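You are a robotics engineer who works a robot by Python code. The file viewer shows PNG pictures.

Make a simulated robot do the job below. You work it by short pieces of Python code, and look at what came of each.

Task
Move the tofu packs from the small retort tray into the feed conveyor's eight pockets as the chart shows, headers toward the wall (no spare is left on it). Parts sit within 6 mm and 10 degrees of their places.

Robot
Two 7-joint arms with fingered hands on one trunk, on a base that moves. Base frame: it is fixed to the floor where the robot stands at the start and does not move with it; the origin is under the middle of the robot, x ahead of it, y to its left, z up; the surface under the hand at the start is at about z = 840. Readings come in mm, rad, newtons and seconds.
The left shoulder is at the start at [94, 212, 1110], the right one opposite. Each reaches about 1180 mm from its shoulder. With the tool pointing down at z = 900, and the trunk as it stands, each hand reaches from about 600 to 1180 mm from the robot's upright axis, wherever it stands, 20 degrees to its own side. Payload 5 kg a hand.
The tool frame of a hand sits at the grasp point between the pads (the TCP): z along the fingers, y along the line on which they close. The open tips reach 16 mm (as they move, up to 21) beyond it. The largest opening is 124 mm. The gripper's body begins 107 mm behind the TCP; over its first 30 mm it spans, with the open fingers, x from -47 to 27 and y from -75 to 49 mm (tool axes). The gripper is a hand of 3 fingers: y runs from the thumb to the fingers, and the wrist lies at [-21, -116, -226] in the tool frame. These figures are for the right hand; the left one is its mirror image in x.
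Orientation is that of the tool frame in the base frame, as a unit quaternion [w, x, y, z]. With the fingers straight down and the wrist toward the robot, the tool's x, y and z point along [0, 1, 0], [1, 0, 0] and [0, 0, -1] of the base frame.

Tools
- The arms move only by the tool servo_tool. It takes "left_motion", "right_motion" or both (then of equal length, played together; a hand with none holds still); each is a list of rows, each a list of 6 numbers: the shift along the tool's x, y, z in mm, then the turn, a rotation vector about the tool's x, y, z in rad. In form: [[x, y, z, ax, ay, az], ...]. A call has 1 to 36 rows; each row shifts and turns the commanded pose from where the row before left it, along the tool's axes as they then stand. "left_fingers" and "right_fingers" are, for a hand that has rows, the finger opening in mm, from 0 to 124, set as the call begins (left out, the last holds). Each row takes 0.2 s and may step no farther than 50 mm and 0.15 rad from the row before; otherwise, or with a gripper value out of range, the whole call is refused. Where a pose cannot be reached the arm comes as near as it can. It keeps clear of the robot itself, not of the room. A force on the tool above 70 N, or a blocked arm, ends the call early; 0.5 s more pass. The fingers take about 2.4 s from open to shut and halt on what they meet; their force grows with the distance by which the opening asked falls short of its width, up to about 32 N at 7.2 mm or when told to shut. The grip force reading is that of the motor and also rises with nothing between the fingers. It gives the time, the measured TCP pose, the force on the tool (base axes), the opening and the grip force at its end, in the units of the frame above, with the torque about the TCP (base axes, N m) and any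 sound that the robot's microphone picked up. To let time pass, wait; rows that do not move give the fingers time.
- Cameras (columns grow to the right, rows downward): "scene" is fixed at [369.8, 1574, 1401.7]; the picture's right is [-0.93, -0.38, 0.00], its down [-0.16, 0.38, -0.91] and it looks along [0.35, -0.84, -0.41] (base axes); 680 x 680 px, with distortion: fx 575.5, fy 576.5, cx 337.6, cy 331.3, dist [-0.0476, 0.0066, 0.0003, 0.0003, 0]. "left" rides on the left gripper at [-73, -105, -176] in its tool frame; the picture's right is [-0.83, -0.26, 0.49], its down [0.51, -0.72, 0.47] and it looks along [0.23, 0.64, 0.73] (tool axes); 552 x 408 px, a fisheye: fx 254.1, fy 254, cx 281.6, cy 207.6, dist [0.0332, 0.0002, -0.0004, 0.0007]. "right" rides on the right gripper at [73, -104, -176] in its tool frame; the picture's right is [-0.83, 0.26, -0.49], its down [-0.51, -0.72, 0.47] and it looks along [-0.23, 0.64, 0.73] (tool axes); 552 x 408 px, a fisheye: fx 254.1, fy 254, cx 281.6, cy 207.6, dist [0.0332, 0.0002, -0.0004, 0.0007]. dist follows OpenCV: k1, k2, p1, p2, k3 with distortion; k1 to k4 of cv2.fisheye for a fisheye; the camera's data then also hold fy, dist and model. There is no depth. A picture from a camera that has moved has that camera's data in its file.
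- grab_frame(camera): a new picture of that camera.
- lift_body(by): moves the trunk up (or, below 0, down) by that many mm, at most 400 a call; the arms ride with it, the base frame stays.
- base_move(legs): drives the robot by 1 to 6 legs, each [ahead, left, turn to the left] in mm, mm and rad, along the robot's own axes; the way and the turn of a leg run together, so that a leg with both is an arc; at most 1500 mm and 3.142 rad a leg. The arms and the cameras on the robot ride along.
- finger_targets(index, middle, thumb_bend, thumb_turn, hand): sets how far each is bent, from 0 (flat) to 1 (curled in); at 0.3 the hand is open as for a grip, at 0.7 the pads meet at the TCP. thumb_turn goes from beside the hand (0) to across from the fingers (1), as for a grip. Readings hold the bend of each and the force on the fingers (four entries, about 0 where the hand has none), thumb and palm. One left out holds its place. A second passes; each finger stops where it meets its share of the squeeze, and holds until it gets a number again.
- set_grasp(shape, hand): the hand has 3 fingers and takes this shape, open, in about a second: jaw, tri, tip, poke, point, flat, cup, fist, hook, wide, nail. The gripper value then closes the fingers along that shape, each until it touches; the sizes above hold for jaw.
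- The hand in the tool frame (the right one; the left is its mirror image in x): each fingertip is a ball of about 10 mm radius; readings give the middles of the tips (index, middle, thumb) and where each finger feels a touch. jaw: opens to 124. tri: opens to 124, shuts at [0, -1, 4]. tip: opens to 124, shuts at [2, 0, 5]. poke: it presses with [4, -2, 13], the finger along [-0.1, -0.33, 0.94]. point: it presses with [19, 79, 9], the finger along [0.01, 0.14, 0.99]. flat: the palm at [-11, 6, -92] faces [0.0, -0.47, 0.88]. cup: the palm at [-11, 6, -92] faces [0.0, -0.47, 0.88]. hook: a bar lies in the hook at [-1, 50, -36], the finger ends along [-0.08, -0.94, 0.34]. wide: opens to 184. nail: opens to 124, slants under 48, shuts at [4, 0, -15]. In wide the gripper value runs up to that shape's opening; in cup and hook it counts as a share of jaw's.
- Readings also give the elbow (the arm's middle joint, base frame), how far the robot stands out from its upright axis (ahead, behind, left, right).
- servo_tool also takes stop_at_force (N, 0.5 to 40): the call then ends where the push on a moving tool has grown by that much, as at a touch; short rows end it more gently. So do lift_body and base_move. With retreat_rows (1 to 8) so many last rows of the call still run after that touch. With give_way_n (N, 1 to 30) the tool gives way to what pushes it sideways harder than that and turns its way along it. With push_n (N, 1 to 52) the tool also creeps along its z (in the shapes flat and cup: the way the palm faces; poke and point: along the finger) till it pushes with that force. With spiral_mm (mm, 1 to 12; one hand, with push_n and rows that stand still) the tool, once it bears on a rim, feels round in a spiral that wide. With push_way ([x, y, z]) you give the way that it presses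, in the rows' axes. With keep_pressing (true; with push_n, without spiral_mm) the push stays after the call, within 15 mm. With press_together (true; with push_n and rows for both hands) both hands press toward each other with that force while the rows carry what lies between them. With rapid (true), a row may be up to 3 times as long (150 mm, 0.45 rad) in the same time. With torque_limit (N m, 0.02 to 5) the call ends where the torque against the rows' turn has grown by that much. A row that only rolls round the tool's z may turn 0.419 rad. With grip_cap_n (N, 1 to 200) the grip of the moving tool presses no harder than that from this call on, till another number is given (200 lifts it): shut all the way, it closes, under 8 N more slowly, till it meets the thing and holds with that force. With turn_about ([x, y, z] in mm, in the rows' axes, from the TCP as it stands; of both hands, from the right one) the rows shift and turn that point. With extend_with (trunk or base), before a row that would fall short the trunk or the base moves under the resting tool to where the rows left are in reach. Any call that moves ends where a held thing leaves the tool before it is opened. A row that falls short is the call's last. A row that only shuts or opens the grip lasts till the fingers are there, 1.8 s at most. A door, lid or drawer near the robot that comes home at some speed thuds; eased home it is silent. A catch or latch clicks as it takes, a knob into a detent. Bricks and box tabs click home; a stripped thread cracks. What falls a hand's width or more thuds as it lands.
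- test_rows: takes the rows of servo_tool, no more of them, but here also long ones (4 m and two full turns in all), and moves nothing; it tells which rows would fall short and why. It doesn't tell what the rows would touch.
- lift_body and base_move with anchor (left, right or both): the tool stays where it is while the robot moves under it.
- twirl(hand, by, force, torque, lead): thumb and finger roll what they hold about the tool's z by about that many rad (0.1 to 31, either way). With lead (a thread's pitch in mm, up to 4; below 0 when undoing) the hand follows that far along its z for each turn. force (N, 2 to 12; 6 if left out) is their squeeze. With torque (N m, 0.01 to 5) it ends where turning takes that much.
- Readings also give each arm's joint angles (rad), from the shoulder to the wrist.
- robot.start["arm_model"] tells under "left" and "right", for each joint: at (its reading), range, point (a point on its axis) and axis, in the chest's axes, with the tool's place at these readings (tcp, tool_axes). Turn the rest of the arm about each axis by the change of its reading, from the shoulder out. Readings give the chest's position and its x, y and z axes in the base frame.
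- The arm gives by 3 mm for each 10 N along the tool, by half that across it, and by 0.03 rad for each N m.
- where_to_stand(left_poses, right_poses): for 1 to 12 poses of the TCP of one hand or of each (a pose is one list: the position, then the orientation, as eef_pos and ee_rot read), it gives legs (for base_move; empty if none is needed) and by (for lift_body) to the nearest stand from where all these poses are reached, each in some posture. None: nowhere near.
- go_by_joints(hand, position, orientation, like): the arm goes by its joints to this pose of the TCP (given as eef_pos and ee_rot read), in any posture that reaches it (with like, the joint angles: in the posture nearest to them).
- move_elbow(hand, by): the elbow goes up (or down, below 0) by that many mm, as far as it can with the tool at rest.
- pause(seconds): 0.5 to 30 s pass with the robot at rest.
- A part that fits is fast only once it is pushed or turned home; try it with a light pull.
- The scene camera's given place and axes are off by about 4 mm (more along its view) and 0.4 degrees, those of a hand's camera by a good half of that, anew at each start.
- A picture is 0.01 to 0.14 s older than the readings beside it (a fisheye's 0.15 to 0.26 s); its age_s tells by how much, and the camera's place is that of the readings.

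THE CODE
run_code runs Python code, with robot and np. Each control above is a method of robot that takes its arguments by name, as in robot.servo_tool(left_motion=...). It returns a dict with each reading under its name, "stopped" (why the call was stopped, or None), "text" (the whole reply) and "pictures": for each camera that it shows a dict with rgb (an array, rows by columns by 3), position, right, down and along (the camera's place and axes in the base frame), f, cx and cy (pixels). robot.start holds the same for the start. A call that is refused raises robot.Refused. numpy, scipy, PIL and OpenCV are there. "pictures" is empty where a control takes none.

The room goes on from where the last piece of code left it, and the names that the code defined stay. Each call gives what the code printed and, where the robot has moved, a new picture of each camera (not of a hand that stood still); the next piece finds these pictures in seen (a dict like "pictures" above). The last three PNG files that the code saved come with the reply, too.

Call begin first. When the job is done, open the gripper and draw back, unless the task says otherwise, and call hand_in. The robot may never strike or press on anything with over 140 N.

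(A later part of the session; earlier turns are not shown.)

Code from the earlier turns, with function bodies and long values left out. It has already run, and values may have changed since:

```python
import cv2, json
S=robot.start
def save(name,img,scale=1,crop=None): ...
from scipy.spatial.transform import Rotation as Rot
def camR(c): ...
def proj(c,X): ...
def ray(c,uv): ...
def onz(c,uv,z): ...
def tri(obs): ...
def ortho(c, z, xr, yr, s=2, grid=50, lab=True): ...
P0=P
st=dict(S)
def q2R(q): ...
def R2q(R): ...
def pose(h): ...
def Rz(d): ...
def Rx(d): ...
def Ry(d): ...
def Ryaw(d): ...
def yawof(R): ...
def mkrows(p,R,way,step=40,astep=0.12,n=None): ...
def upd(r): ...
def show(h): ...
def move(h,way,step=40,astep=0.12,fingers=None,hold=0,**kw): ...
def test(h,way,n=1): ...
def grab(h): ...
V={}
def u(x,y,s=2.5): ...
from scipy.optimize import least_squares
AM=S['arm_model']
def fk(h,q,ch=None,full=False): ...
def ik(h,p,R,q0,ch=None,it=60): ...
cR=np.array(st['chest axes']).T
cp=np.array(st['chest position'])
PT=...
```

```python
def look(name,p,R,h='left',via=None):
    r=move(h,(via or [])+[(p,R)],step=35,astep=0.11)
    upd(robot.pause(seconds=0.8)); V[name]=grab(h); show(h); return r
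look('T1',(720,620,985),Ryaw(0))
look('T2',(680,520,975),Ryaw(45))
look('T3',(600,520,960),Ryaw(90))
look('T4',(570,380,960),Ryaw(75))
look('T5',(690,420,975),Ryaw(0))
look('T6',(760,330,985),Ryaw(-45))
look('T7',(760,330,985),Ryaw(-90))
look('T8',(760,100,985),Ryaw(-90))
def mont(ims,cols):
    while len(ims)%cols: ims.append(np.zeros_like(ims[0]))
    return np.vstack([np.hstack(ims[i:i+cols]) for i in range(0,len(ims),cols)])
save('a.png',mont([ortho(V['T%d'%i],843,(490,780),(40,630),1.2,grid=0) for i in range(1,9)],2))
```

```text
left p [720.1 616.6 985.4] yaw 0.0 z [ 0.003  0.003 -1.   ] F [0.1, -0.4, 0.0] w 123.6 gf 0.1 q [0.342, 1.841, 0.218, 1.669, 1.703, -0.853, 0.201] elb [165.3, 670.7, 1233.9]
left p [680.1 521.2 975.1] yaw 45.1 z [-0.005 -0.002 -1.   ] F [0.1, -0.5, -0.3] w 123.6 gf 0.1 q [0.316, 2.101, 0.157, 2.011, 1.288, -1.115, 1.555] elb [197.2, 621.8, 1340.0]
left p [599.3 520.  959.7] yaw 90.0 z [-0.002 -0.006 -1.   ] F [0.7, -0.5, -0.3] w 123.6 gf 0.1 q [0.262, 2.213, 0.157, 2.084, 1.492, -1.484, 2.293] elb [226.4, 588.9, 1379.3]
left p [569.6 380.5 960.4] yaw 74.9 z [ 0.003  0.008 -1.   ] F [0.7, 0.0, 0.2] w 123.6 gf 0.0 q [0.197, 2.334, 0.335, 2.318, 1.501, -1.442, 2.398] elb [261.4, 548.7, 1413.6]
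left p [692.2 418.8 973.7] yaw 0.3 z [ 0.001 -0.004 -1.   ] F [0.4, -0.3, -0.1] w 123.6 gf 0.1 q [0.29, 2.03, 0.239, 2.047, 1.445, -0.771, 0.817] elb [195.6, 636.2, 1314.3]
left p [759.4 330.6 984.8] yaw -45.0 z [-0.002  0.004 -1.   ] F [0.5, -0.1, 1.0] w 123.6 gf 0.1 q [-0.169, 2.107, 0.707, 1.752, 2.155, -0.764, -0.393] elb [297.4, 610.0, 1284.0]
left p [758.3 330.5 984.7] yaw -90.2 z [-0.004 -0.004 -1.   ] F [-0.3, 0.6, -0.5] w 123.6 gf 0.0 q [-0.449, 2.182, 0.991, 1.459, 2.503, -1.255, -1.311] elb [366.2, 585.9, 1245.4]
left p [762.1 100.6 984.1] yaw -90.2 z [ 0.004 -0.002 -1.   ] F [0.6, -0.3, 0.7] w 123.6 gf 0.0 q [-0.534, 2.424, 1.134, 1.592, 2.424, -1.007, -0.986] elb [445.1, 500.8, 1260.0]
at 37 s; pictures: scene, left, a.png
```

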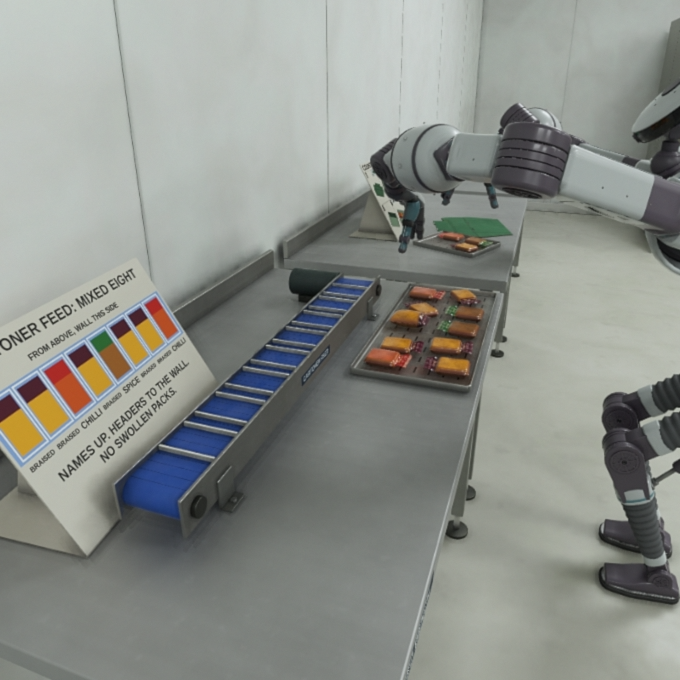

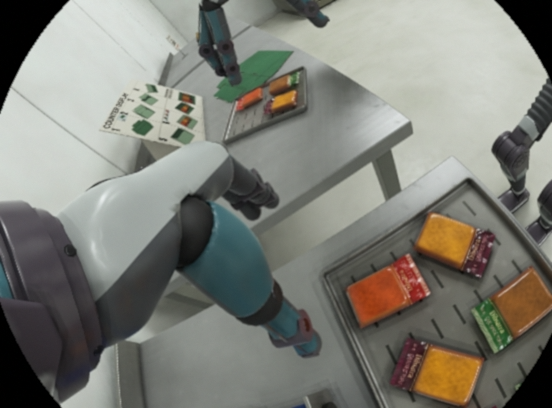

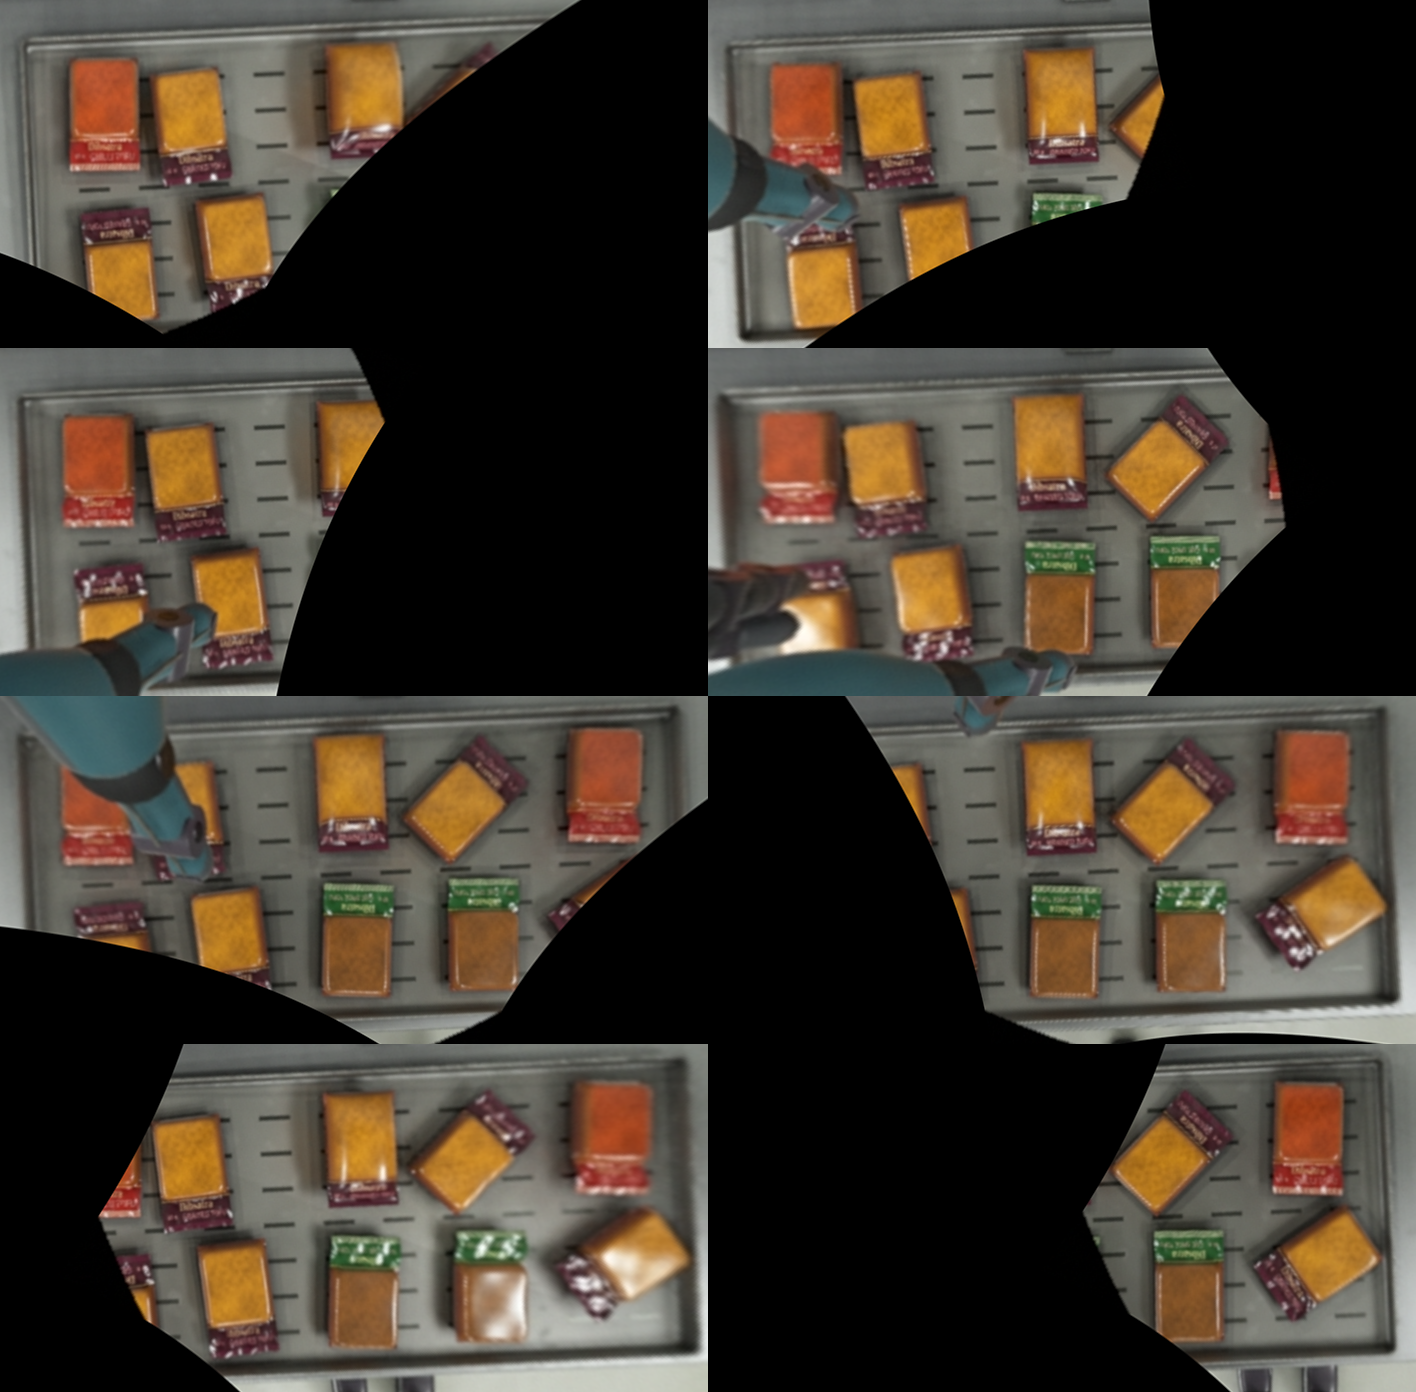

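```python
from scipy import ndimage as ndi
def slots(c,z=843,xr=(520,750),yr=(70,600),s=3):
    im=ortho(c,z,xr,yr,s,grid=0).astype(np.float32); g=im.mean(2)
    T=np.ones((int(14*s)|1,int(38*s)|1),np.float32); cy,cx=T.shape[0]//2,T.shape[1]//2
    yy,xx=np.mgrid[:T.shape[0],:T.shape[1]]; a=np.radians(2.4)
    uu=(xx-cx)*np.cos(a)-(yy-cy)*np.sin(a); vv=(xx-cx)*np.sin(a)+(yy-cy)*np.cos(a)
    T[(abs(uu)<12.5*s)&(abs(vv)<1.8*s)]=0; T=cv2.GaussianBlur(T,(0,0),1.0*s)
    m=cv2.matchTemplate(g,T,cv2.TM_CCOEFF_NORMED); mx=ndi.maximum_filter(m,25)
    out=[]
    for r,q in zip(*np.where((m==mx)&(m>0.88))):
        if r<1 or q<1 or r>=m.shape[0]-1 or q>=m.shape[1]-1: continue
        dr=0.5*(m[r-1,q]-m[r+1,q])/(m[r-1,q]-2*m[r,q]+m[r+1,q]); dq=0.5*(m[r,q-1]-m[r,q+1])/(m[r,q-1]-2*m[r,q]+m[r,q+1])
        X=np.array([xr[1]-(r+dr+cy)/s,yr[1]-(q+dq+cx)/s,z]); out.append((X,proj(c,X),m[r,q]))
    return out
OB=[]
for k in ['T%d'%i for i in range(1,9)]:
    o=slots(V[k]); print(k,[tuple(x[0][:2].round(1).tolist()) for x in o])
    OB+=[(k,x[0],x[1]) for x in o]
    c=V[k]; print('   cam in tool',(c['tR'].T@(c['position']-c['tp'])).round(1),(camR(c)@c['tR'])[2].round(4))
```

```text
.9), (539.8, 375.0), (539.8, 383.8), (539.8, 374.9), (539.0, 383.9), (538.7, 386.0), (538.2, 383.7), (537.4, 384.2), (537.3, 380.1), (537.4, 374.3), (537.0, 384.7), (537.1, 383.0), (536.7, 378.0), (536.7, 377.0), (536.6, 374.5), (536.3, 386.2), (536.3, 385.3), (536.3, 384.3), (536.3, 383.5), (536.4, 383.5), (535.4, 386.8), (535.5, 385.7), (535.5, 381.7), (534.3, 387.3), (533.5, 385.0), (533.3, 389.2), (533.3, 386.7), (531.7, 386.0), (531.6, 381.0), (531.6, 378.2), (531.7, 374.8), (531.3, 388.4), (531.3, 385.1), (531.3, 379.7), (531.1, 389.6), (531.1, 387.2), (531.1, 387.2), (531.0, 386.2), (531.0, 386.2), (531.1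, 381.1), (531.1, 380.0), (531.1, 377.7), (531.1, 376.7), (530.0, 387.2)]
   cam in tool [ -72.  -104.4 -176.6] [0.2306 0.6415 0.7317]
T2 [(716.9, 405.6), (687.0, 404.4), (657.1, 403.0), (631.9, 301.9), (627.3, 401.4), (608.3, 258.7), (608.3, 254.9), (607.6, 259.2), (607.6, 259.2), (607.6, 257.0), (607.4, 255.7), (606.3, 255.3), (606.3, 253.1), (605.7, 263.2), (605.7, 263.2), (605.7, 257.9), (605.7, 257.4), (605.0, 260.5), (604.9, 260.5), (605.0, 258.6), (605.0, 258.1), (604.9, 256.0), (605.0, 255.2), (605.0, 255.2), (604.8, 257.3), (604.7, 254.1), (604.5, 252.3), (604.7, 251.7), (604.3, 257.7), (604.3, 257.0), (604.5, 252.3), (603.7, 261.7), (603.7, 260.2), (603.7, 260.2), (603.7, 258.8), (603.7, 257.8), (603.7, 257.8), (603.7, 256.8), (603.7, 254.4), (602.3, 261.7), (602.3, 259.4), (602.2, 256.1), (602.2, 254.3), (602.3, 252.1), (602.1, 257.9), (602.1, 252.4), (600.9, 253.7), (600.6, 257.0), (600.6, 254.8), (600.7, 254.8), (600.7, 253.1), (573.7, 341.0), (572.6, 340.3), (566.1, 340.8), (566.0, nan), (566.0, 340.5), (564.7, 340.9), (563.7, 324.3), (563.7, 323.0), (563.7, 320.5), (563.7, 320.5), (563.7, 317.9), (563.6, 317.5), (563.0, 320.0), (562.0, 332.0), (562.0, 316.0), (561.5, 318.5), (561.0, 331.6), (559.7, 337.7), (555.0, 346.0), (554.9, 337.9), (554.9, 334.3), (554.8, 332.7), (555.0, 328.0), (554.8, 347.6), (554.7, 344.3), (554.7, 341.3), (554.8, 338.8), (554.7, 338.8), (554.7, 335.8), (554.8, 332.8), (554.8, 331.7), (554.7, 330.2), (554.6, 330.2), (554.5, 324.6), (554.7, 318.3), (554.4, 334.3), (554.5, 324.6), (554.1, 328.7), (554.0, 324.1), (554.1, 322.5), (554.0, 320.0), (554.1, 318.6), (552.9, 350.7), (553.0, 349.3), (553.0, 343.7), (552.9, 339.3), (552.9, 336.0), (553.0, 335.2), (552.9, 327.2), (552.9, 319.0), (553.0, 316.4), (552.7, 347.7), (552.7, 337.1),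 (552.8, 332.8), (552.7, 328.3), (552.8, 327.1), (552.7, 322.3), (552.4, 348.0), (552.4, 345.3), (552.3, 344.0), (552.0, 348.3), (552.0, 347.0), (552.0, 337.7), (552.0, 336.9), (551.8, 321.5), (552.0, 321.5), (552.0, 318.0), (551.8, 321.7), (551.3, 355.3), (551.3, 352.7), (551.2, 346.0), (551.3, 331.3), (551.3, 321.9), (551.3, 319.0), (551.3, 316.3), (551.0, 340.0), (551.0, 337.0), (550.4, 352.8), (550.3, 352.8), (550.3, 348.7), (550.3, 346.5), (550.4, 346.5), (550.4, 342.3), (550.3, 334.0), (550.3, 332.7), (550.3, 321.9), (549.3, 356.9), (549.3, 341.0), (549.3, 322.0), (548.3, 368.0), (548.1, 370.3), (548.0, 363.0), (548.0, 362.3), (548.0, 359.7), (548.0, 355.8), (548.0, 354.2), (548.0, 354.2), (548.0, 352.0), (548.0, 350.0), (548.0, 347.3), (548.0, 342.0), (547.3, 372.0), (547.3, 370.5), (547.4, 370.5), (547.4, 369.3), (547.4, 367.9), (547.4, 366.8), (547.4, 365.5), (547.4, 365.5), (547.4, 362.0), (542.7, 362.5), (542.7, 362.5), (542.6, 361.2), (542.6, nan), (542.7, nan), (542.7, nan), (542.7, nan), (542.7, nan), (542.7, 359.5), (542.7, 358.2), (542.7, nan), (542.7, 357.8), (542.7, 356.8), (542.6, nan), (542.6, nan), (542.6, 356.2), (542.7, 355.2), (542.7, nan), (542.7, 354.8), (542.7, 352.5), (542.6, 351.3), (541.5, 363.3), (541.5, 362.3), (541.5, 361.7), (541.5, 360.3), (541.5, 359.2), (541.5, 358.3), (541.5, 350.7), (541.4, 348.7), (541.4, 348.0), (541.4, 345.2), (540.7, 380.5), (540.7, 380.5), (540.7, 379.3), (540.7, 371.2), (540.7, 369.1), (540.0, 338.0), (540.0, 337.5), (540.0, 336.3), (534.7, 338.3), (531.3, 383.3), (530.0, 338.3), (529.7, 386.5), (529.7, nan), (529.7, 386.2), (529.7, 384.5)]
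   cam in tool [ -73.9 -105.  -176.6] [0.2322 0.6422 0.7305]
T3 [(714.3, 406.2), (684.5, 405.1), (654.7, 403.4), (624.9, 401.9), (617.7, 551.2), (542.7, 351.7), (542.2, 353.0), (542.2, 351.0), (542.2, 353.0), (541.3, 352.8), (541.3, 352.8), (541.3, 351.3), (541.0, 365.9), (540.7, 352.7), (540.7, 352.0), (540.2, 360.7), (540.2, 351.3), (540.0, 366.7), (540.2, 360.7), (540.0, 357.4), (540.2, 351.4), (539.5, 351.0), (539.4, 354.5), (539.3, 354.5), (nan, 350.9), (539.3, 347.1), (538.9, 366.3), (539.1, 365.0), (539.0, 353.0), (539.1, 352.3), (538.8, 351.7), (539.2, 350.9), (539.1, 349.7), (538.6, 366.9), (538.8, 351.7), (538.3, 343.6), (538.3, 343.0), (538.3, 340.3), (538.0, 352.0), (537.9, 350.2), (538.0, 344.2), (538.0, 334.2), (537.7, 352.3), (537.4, 344.9), (537.4, 344.4), (537.4, 338.8), (537.4, 338.8), (537.3, 336.7), (537.4, 332.7), (536.6, 351.4), (536.6, 345.1), (536.6, 343.3), (536.6, 342.5), (536.6, 342.5), (536.6, 340.3), (536.6, 337.9), (536.6, 336.3), (536.6, 335.7), (536.4, 360.7), (536.3, 339.6), (536.0, 365.7), (536.1, 356.1), (536.1, 354.7), (536.1, 354.0), (536.0, 352.9), (536.1, 341.5), (536.0, 341.5), (535.6, 367.0), (535.2, 365.7), (535.3, 363.7), (535.2, 360.7), (535.0, 367.9), (534.9, 367.4), (535.2, 365.7), (535.0, 354.8), (535.0, 352.4), (535.0, 347.0), (534.7, 367.6), (534.7, 366.3), (534.7, 362.3), (534.0, 358.4), (533.8, 353.3), (533.8, 351.1), (534.0, 349.3), (533.8, 348.3), (533.9, 347.3), (533.8, 346.7), (533.8, 342.4), (533.9, 341.6), (533.7, 360.7), (533.7, 359.7), (533.7, 358.0), (533.6, 354.2), (533.7, nan), (533.8, nan), (533.8, nan), (533.8, 353.2), (533.7, 352.1), (533.5, 351.2), (533.8, 351.2), (533.8, 348.9), (nan, 348.2), (533.8, nan), (533.7, 347.8), (533.8, 346.6), (533.7, 343.8), (533.7, nan), (533.5, 343.5), (533.8, 342.4), (533.6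, 340.5), (533.7, 340.5), (533.8, 334.3), (533.4, 368.0), (533.5, 351.3), (533.5, 348.4), (533.4, 346.0), (533.5, 343.4), (532.3, 343.6), (532.0, 340.7), (531.5, 342.6), (531.6, 340.0), (531.5, 342.7), (531.3, 342.1), (531.4, 340.7), (531.1, 345.0), (531.0, 343.4), (531.1, 342.3), (531.0, 334.2), (530.8, 341.8), (530.6, 341.8), (530.6, 340.5), (530.7, 340.5), (530.0, 342.1), (530.0, 340.7), (530.0, 340.0), (530.0, 339.3), (530.0, 337.2), (530.1, 334.8), (530.0, 334.8)]
   cam in tool [ -73.  -104.7 -177. ] [0.2341 0.6418 0.7303]
T4 [(714.6, 406.0), (684.8, 404.5), (655.1, 403.2), (625.5, 401.6), (618.8, 550.0)]
   cam in tool [ -74.1 -104.2 -175.2] [0.2337 0.6407 0.7313]
T5 [(719.1, 404.3), (689.1, 402.9), (668.2, 201.8), (659.1, 401.6), (638.2, 200.9), (633.7, 300.8), (629.3, 400.0), (622.6, 548.6), (563.7, 138.3), (563.6, 133.2), (563.6, 133.2), (563.4, 151.8), (563.3, 151.8), (563.4, 141.3), (562.3, 136.0), (562.0, 151.9), (562.0, 145.3), (562.1, 144.7), (558.7, 154.3), (558.7, 144.7), (557.3, 154.3), (557.3, 145.3), (557.2, 133.3), (557.2, 90.3), (557.3, 89.7), (557.0, 126.0), (556.7, 145.3), (556.3, 141.3), (555.8, 154.3), (555.6, 152.0), (555.7, 147.3), (555.8, 144.7), (555.4, 155.0), (555.4, 90.2), (555.4, nan), (555.3, 89.8), (554.8, 154.3), (554.3, 92.0), (554.3, 89.7), (554.0, 144.7), (553.8, 93.4), (552.8, 94.3), (552.7, 124.0), (552.8, 94.3), (552.8, 89.7), (552.1, 92.0), (551.8, 89.9), (551.8, 116.3), (551.8, 93.5), (551.7, 93.5), (551.8, 90.0), (551.0, 106.0), (551.0, 93.6), (551.0, 92.0), (551.0, 90.3), (550.0, 154.3), (550.1, 121.0), (550.0, 120.2), (549.9, 110.5), (550.0, 110.5), (550.0, 104.3)]
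   cam in tool [ -73.  -104.1 -176.5] [0.2308 0.6422 0.731 ]
T6 [(719.1, 404.2), (689.2, 402.9), (668.7, 203.0), (659.3, 401.7), (638.7, 201.2), (634.1, 301.1), (629.5, 400.4), (625.2, 455.1), (625.2, 455.1), (624.3, 470.0), (618.3, 455.2), (607.4, 455.1)]
   cam in tool [ -71.2 -104.6 -175.9] [0.229  0.6412 0.7324]
T7 [(659.1, 399.5), (634.1, 298.5), (629.4, 397.8)]
   cam in tool [ -70.7 -103.9 -176.2] [0.2309 0.6404 0.7326]
T8 [(554.2, 95.6)]
   cam in tool [ -72.7 -104.8 -175.2] [0.2319 0.6414 0.7313]
at 37 s; pictures: none, as the robot has not moved
```

```python
import warnings; warnings.filterwarnings('ignore')
def slots(c,z=843,xr=(520,750),yr=(70,600),s=3,th=0.86):
    im=ortho(c,z,xr,yr,s,grid=0).astype(np.float32); g=im.mean(2)
    T=np.ones((int(14*s)|1,int(36*s)|1),np.float32); cy,cx=T.shape[0]//2,T.shape[1]//2
    yy,xx=np.mgrid[:T.shape[0],:T.shape[1]]; a=np.radians(2.4)
    uu=(xx-cx)*np.cos(a)-(yy-cy)*np.sin(a); vv=(xx-cx)*np.sin(a)+(yy-cy)*np.cos(a)
    T[(abs(uu)<12.5*s)&(abs(vv)<1.8*s)]=0; T=cv2.GaussianBlur(T,(0,0),1.0*s)
    m=cv2.matchTemplate(g+np.random.randn(*g.shape).astype(np.float32)*0.5,T,cv2.TM_CCOEFF_NORMED); mx=ndi.maximum_filter(m,25)
    out=[]
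    for r,q in zip(*np.where((m==mx)&(m>th))):
        if r<1 or q<1 or r>=m.shape[0]-1 or q>=m.shape[1]-1 or g[r:r+2*cy,q:q+2*cx].mean()<50: continue
        dr=0.5*(m[r-1,q]-m[r+1,q])/(m[r-1,q]-2*m[r,q]+m[r+1,q]); dq=0.5*(m[r,q-1]-m[r,q+1])/(m[r,q-1]-2*m[r,q]+m[r,q+1])
        X=np.array([xr[1]-(r+dr+cy)/s,yr[1]-(q+dq+cx)/s,z]); out.append((X,proj(c,X),m[r,q]))
    return out
OB=[]
for k in ['T%d'%i for i in range(1,9)]:
    o=slots(V[k],th=0.8); print(k,[tuple(x[0][:2].round(1).tolist()) for x in o])
    OB+=[(k,x[0],x[1]) for x in o]
r=robot.grab_frame(camera='left'); print(r.keys(), r['text'])
```

```text
T1 [(718.6, 406.6), (688.6, 405.4), (658.6, 403.9), (628.7, 402.4), (622.0, 551.7), (599.0, 398.5)]
T2 [(716.9, 405.6), (687.0, 404.4), (657.1, 402.9), (631.9, 301.9), (627.3, 401.4)]
T3 [(714.3, 406.2), (684.5, 405.0), (654.7, 403.3), (624.9, 402.0), (617.7, 551.2), (595.0, 401.3)]
T4 [(714.6, 405.8), (684.9, 404.4), (664.1, 204.2), (655.1, 403.2), (634.5, 203.2), (630.0, 302.6), (625.5, 401.7), (618.8, 550.0)]
T5 [(719.1, 404.2), (689.1, 402.8), (668.2, 201.9), (659.1, 401.6), (640.4, 150.8), (638.2, 200.9), (633.7, 300.9), (629.3, 400.1), (622.6, 548.6)]
T6 [(719.1, 404.2), (689.2, 402.9), (668.7, 202.9), (659.3, 401.7), (638.7, 201.3), (634.1, 301.1), (629.5, 400.4)]
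T7 [(718.7, 402.2), (689.0, 400.8), (668.7, 198.9), (659.1, 399.4), (638.7, 197.6), (634.1, 298.6), (629.4, 397.9), (599.6, 396.8)]
T8 [(668.3, 199.1), (638.7, 197.9), (634.3, 295.5), (554.2, 95.4)]
dict_keys(['stopped', 'text', 'taken', 'pictures']) taken
at 37 s; pictures: none, as the robot has not moved
```

```python
TK=['T%d'%i for i in range(1,9)]
Rn=Rot.from_matrix([camR(V[k])@V[k]['tR'] for k in TK]).mean().as_matrix()  # rows: cam axes in tool
pn=np.mean([V[k]['tR'].T@(V[k]['position']-V[k]['tp']) for k in TK],0); print(pn,Rn)
def corr(c,x,mode='cam'):
    d=dict(c)
    if mode=='cam': R=camR(c); p=np.array(c['position'],float)
    else: R=Rn@c['tR'].T; p=c['tp']+c['tR']@pn
    p=p+R.T@(Rn@x[:3]); R=Rot.from_rotvec(x[3:6]/1000).as_matrix()@R
    d['position']=p; d['right'],d['down'],d['along']=R; return d
a0=np.radians(2.5); ex=np.array([np.cos(a0),np.sin(a0)]); ey=np.array([-np.sin(a0),np.cos(a0)])
O=[]
for k,X,uv in OB:
    d=X[:2]-[657,402]; i=d@ex/29.8; j=d@ey/50
    if abs(i-round(i))<0.25 and abs(j-round(j))<0.15 and not (k=='T1' and i<-1.5) and not(k=='T8' and j>-3) and not (k=='T8' and i<-2): O.append((k,round(i),round(j),uv))
def res(x,mode):
    out=[]; a=x[9]; C={k:corr(V[k],x,mode) for k in TK}
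    for k,i,j,uv in O:
        X=np.array([x[6]+i*x[10]*np.cos(a)-j*x[11]*np.sin(a),x[7]+i*x[10]*np.sin(a)+j*x[11]*np.cos(a),x[8]])
        out+=list(onz(C[k],uv,x[8])[:2]-X[:2])
    return np.r_[np.array(out)/0.7,x[:3]/2.5,x[3:6]/4.5]
for mode in ('cam','tool'):
    s=least_squares(res,[0,0,0,0,0,0,657,402,843,a0,29.8,50],args=(mode,)); e=s.fun[:-6].reshape(-1,2)*0.7
    print(mode,s.x.round(3),'rms',e.std(0).round(2)); 
    print({k:e[[o[0]==k for o in O]].mean(0).round(1).tolist() for k in TK})
    if mode=='cam': XC=s.x.copy()
    else: XT=s.x.copy()
```

```text
[ -72.57826294 -104.43761839 -176.1659432 ] [[-0.83036314 -0.26129838  0.49215873]
 [ 0.50678486 -0.72133272  0.47206801]
 [ 0.23165958  0.64140647  0.73139017]]
cam [-3.46800e+00 -1.81600e+00 -1.12600e+00  2.20100e+00  3.74300e+00
 -2.32200e+00  6.56983e+02  4.01055e+02  8.42634e+02  4.70000e-02
  2.99980e+01  5.00680e+01] rms [0.36 0.81]
{'T1': [0.0, 0.5], 'T2': [0.1, -0.9], 'T3': [-0.4, 0.4], 'T4': [-0.3, 0.4], 'T5': [0.4, -1.2], 'T6': [-0.3, 1.1], 'T7': [0.3, -0.1], 'T8': [-0.0, 0.1]}
tool [-3.83700e+00 -1.01400e+00 -1.12100e+00  5.26800e+00  3.02200e+00
 -4.52200e+00  6.56355e+02  4.01248e+02  8.42300e+02  4.70000e-02
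  2.99860e+01  5.00460e+01] rms [0.36 0.54]
{'T1': [0.4, 0.2], 'T2': [-0.3, -0.3], 'T3': [0.1, -0.1], 'T4': [-0.5, 0.4], 'T5': [0.2, -0.8], 'T6': [0.1, 0.5], 'T7': [-0.3, 0.3], 'T8': [0.9, -0.1]}
at 37 s; pictures: none, as the robot has not moved
```

```python
def corr(c,x,mode='avg'):
    d=dict(c)
    R1=camR(c); p1=np.array(c['position'],float); R2=Rn@c['tR'].T; p2=c['tp']+c['tR']@pn
    w={'cam':0,'tool':1,'avg':0.5}[mode]
    R=Rot.from_matrix([R1,R2]).mean([1-w+1e-9,w+1e-9]).as_matrix(); p=(1-w)*p1+w*p2
    p=p+R.T@(Rn@x[:3]); R=Rot.from_rotvec(x[3:6]/1000).as_matrix()@R
    d['position']=p; d['right'],d['down'],d['along']=R; return d
s=least_squares(res,[0,0,0,0,0,0,657,402,843,a0,29.8,50],args=('avg',)); e=s.fun[:-6].reshape(-1,2)*0.7
XA=s.x.copy(); print(XA.round(2),e.std(0))
def CC(k): return corr(V[k] if isinstance(k,str) else k,XA)
# height of pack tops by photo-consistency of the speckle/edges
def ncc_z(keys,cx,cy,hw,zs,s=2):
    out=[]
    for z in zs:
        ims=[ortho(CC(k),z,(cx-hw[0],cx+hw[0]),(cy-hw[1],cy+hw[1]),s,grid=0).astype(float)[...,1] for k in keys]
        ims=[cv2.GaussianBlur(i,(0,0),1.5)-cv2.GaussianBlur(i,(0,0),6) for i in ims]
        M=np.corrcoef([i.ravel() for i in ims]); out.append((M.sum()-len(keys))/(len(keys)*(len(keys)-1)))
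    return dict(zip(zs,np.round(out,2).tolist()))
print(ncc_z(['T1','T2','T3','T4','T7'],685,474,(20,16),list(range(850,872,2))))
save('a.png',mont([ortho(CC(k),860,(610,750),(420,600),3.5,grid=10) for k in ['T1','T2','T3','T4']],2))
save('b.png',V['L1']['rgb'],6,(335,150,552,380))
```

```text
[-3.6600e+00 -1.4200e+00 -1.1500e+00  3.7300e+00  3.3900e+00 -3.4300e+00
  6.5667e+02  4.0115e+02  8.4249e+02  5.0000e-02  2.9990e+01  5.0060e+01] [0.28334295 0.64890189]
{850: 0.17, 852: 0.19, 854: 0.24, 856: 0.36, 858: 0.58, 860: 0.82, 862: 0.88, 864: 0.69, 866: 0.42, 868: 0.26, 870: 0.22}
at 37 s; pictures: a.png, b.png
```

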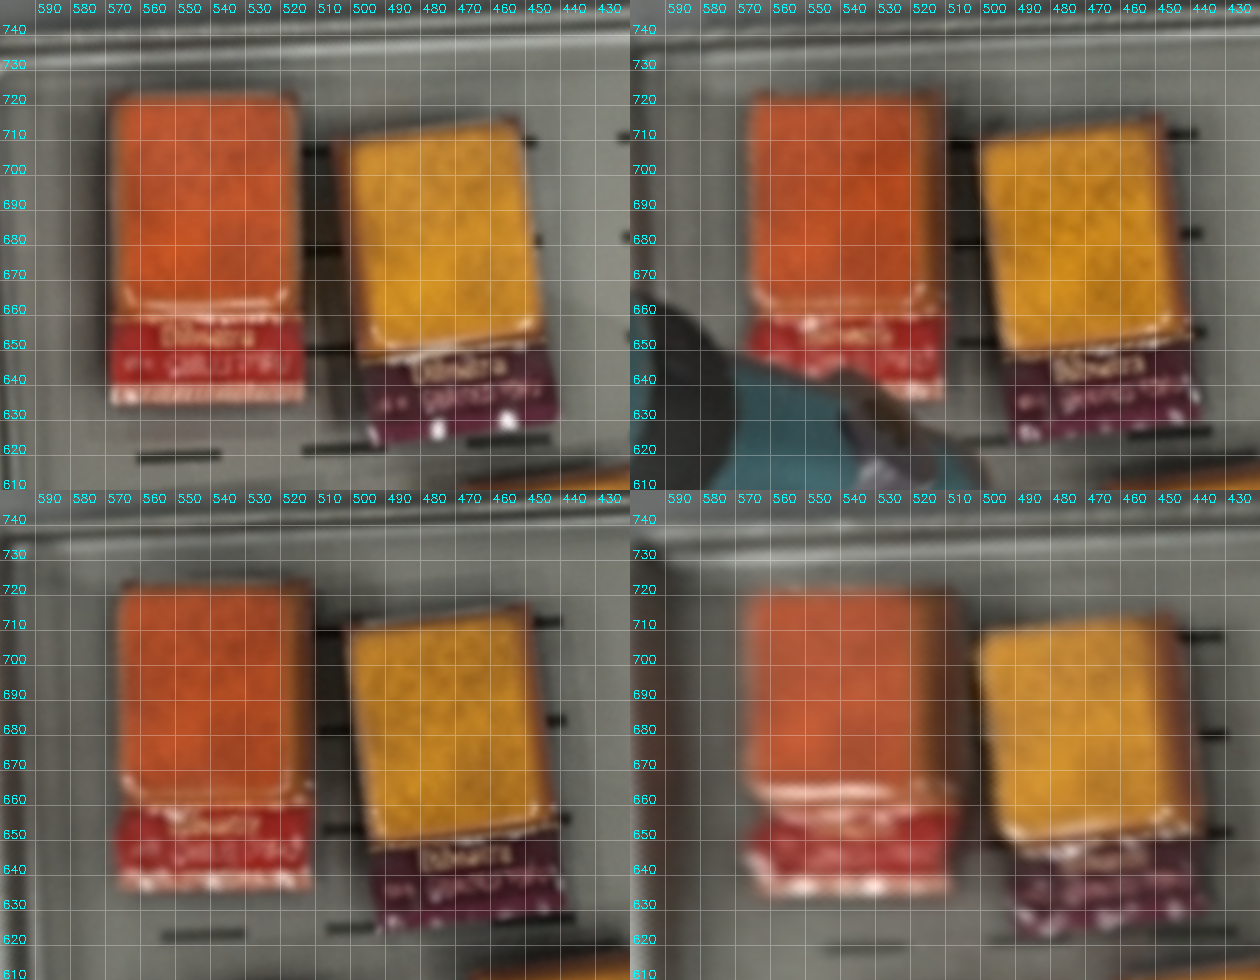

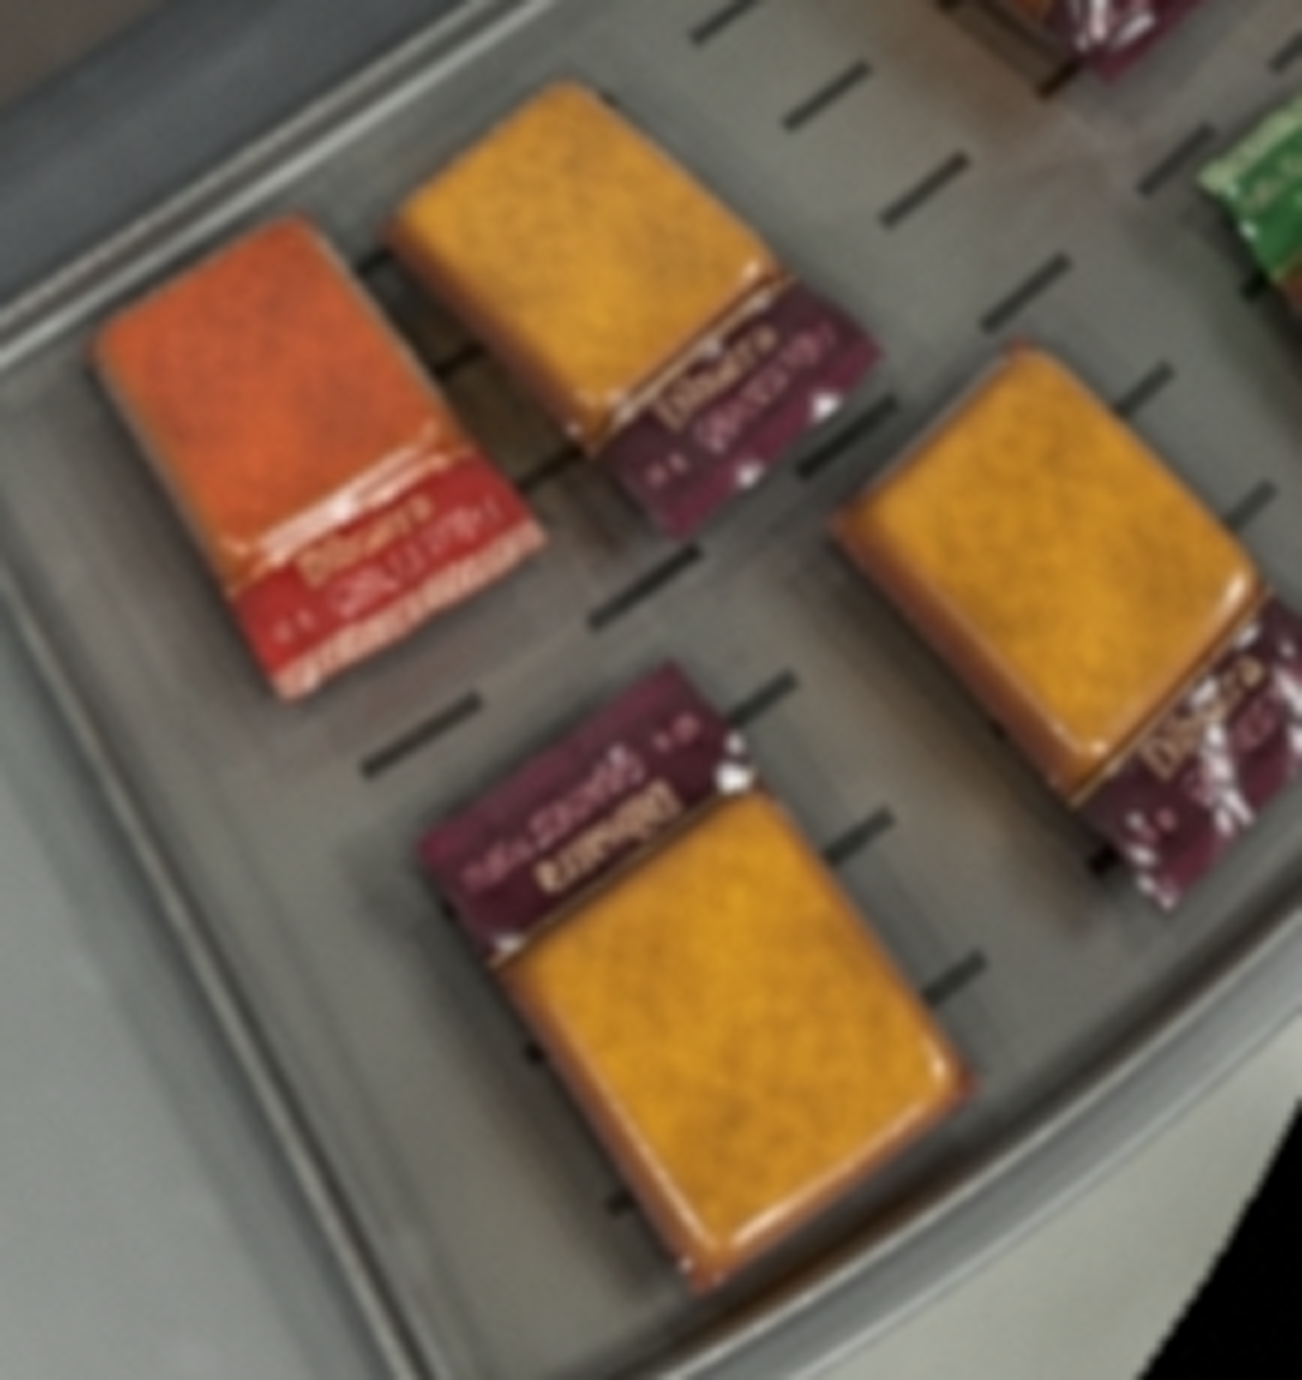

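```python
V['R1c']=V['R1']
def best(d):
    k=max(d,key=d.get); return k,d[k]
for nm,keys,c in [('A',['T1','T3','T4'],(694,541)),('B',['T1','T2','T3'],(683,474)),('C',['L1','T2'],(548,531)),('D',['T1','T4','T7'],(583,436)),('E',['T2','T4','T5','T6'],(706,338)),('F',['T4','T5','T6','T7'],(562,332)),('G',['T5','T6','T8'],(567,228)),('H',['T4','T5','T6','T8'],(678,250)),('I',['T5','T6','T8'],(712,130)),('J',['T6','T8'],(607,108))]:
    print(nm,best(ncc_z(keys,*c,(15,15),list(np.arange(852,885,1.0)))))
save('a.png',mont([ortho(CC(k),852,(500,760),(280,600),2.6,grid=10) for k in ['L1','T4']],1))
save('b.png',mont([ortho(CC(k),852,(500,760),(60,380),2.6,grid=10) for k in ['T6','T8']],1))
```

```text
A (np.float64(862.0), 0.81)
B (np.float64(861.0), 0.91)
C (np.float64(861.0), 0.79)
D (np.float64(862.0), 0.88)
E (np.float64(879.0), 0.79)
F (np.float64(861.0), 0.71)
G (np.float64(860.0), 0.55)
H (np.float64(860.0), 0.67)
I (np.float64(861.0), 0.71)
J (np.float64(858.0), 0.76)
at 37 s; pictures: a.png, b.png
```

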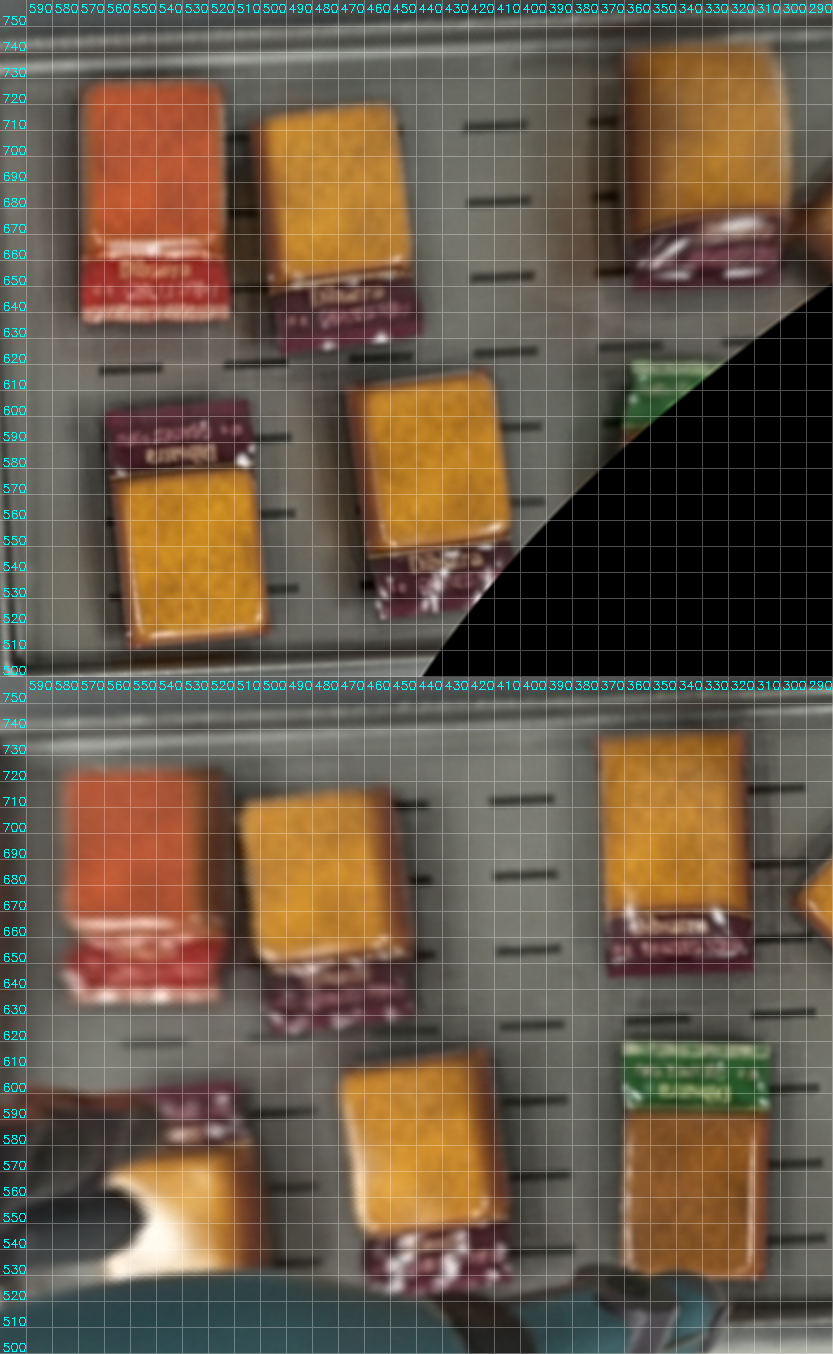

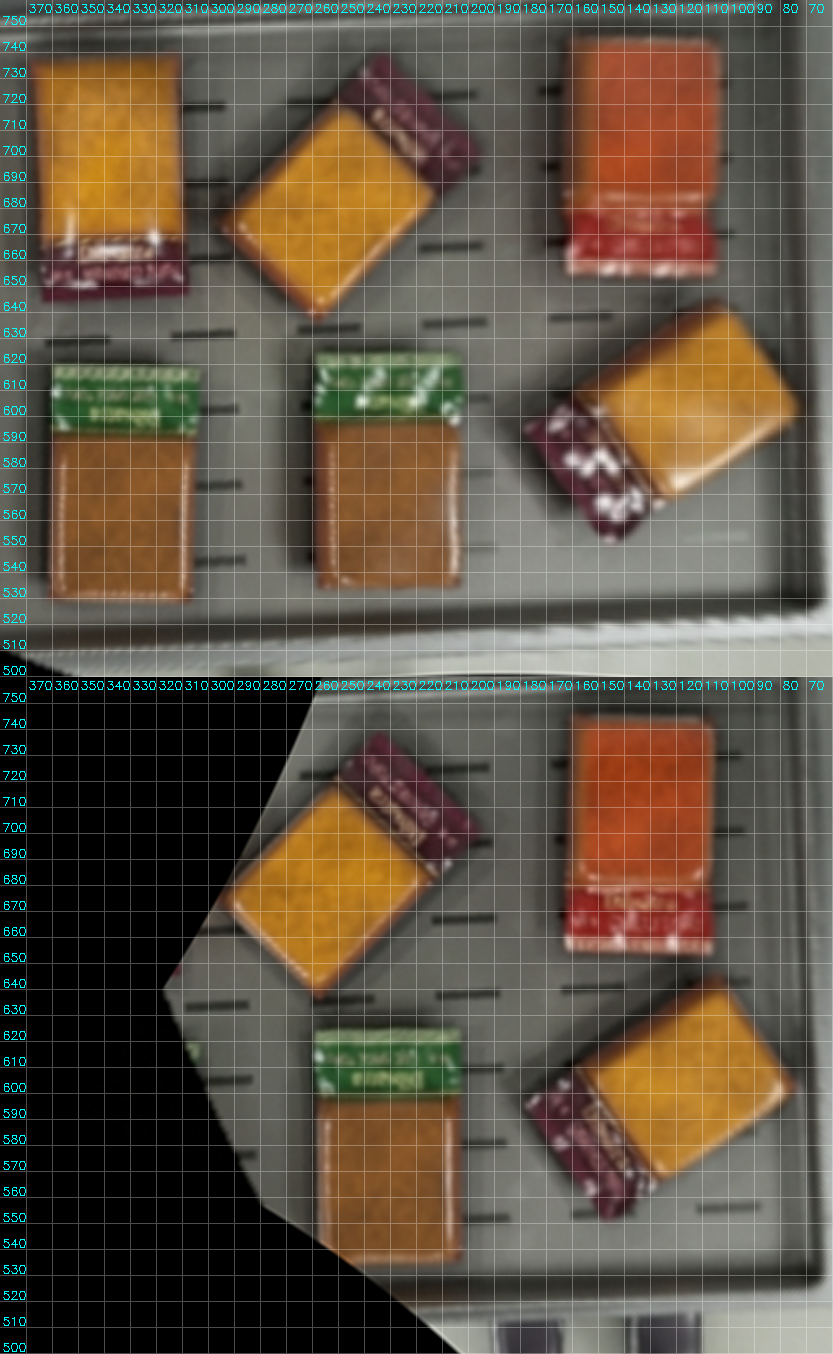

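```python
PK={'A':(681.5,540.5,180.3),'B':(672.1,470.8,187.3),'C':(559,528.1,5.5),'D':(569.6,433,188.2),'F':(574,332.7,-0.7),'G':(579.2,230.5,0),'H':(688.5,245.4,-44.7),'I':(699,133.5,179.3),'J':(598.2,125.9,124.8)}
print('chart top right',tri([(P0['scene'],(135.5,257.5)),(CC('L2'),u(304,290)),(CC('L3'),u(268,418))]))
print('chart bottom left',onz(P0['scene'],(87,556),841))
look('C1',(800,400,990),Ryaw(-45),via=[((762,200,995),Ryaw(-90))])
look('C2',(860,520,985),Ryaw(0))
look('C3',(790,560,985),Ryaw(90))
look('C4',(785,750,985),Ryaw(90))
look('C5',(775,940,985),Ryaw(90))
save('a.png',mont([ortho(CC(k),913,(760,930),(280,1080),1.7,grid=0) for k in ['C1','C2','C3','C4','C5']],1))
```

```text
chart top right (array([1078.92262248,  797.25779805, 1101.78531182]), [0.2, 1.9, 1.8])
chart bottom left [ 873.57059626 1192.0580757   841.        ]
left p [797.9 399.9 993.4] yaw -45.0 z [ 0.002  0.001 -1.   ] F [0.8, -0.5, 0.3] w 123.6 gf 0.1 q [-0.33, 2.058, 0.904, 1.559, 2.168, -0.908, -0.539] elb [305.9, 620.1, 1246.3]
left p [858.8 519.8 985.6] yaw -0.0 z [ 0.     0.003 -1.   ] F [0.7, 0.0, 0.0] w 123.6 gf 0.1 q [-0.22, 2.128, 0.654, 1.456, 1.768, -0.761, 0.332] elb [314.7, 605.3, 1279.8]
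left p [791.  559.4 984. ] yaw 90.1 z [-0.008 -0.002 -1.   ] F [-0.4, -0.2, -0.1] w 123.6 gf 0.0 q [-0.138, 2.37, 0.45, 1.501, 1.583, -1.452, 2.009] elb [361.3, 534.2, 1345.8]
left p [783.6 750.9 984.2] yaw 90.1 z [ 0.002 -0.002 -1.   ] F [0.1, -0.1, -0.7] w 123.6 gf 0.0 q [-0.169, 2.229, 0.398, 1.215, 1.518, -1.333, 1.686] elb [330.4, 581.6, 1301.4]
left p [776.7 941.  981.7] yaw 90.0 z [ 0.004  0.    -1.   ] F [0.7, 0.0, 0.5] w 123.6 gf 0.1 q [-0.511, 2.243, 0.536, 0.534, 1.702, -1.196, 1.171] elb [389.2, 573.5, 1216.8]
at 53 s; pictures: scene, left, a.png
```

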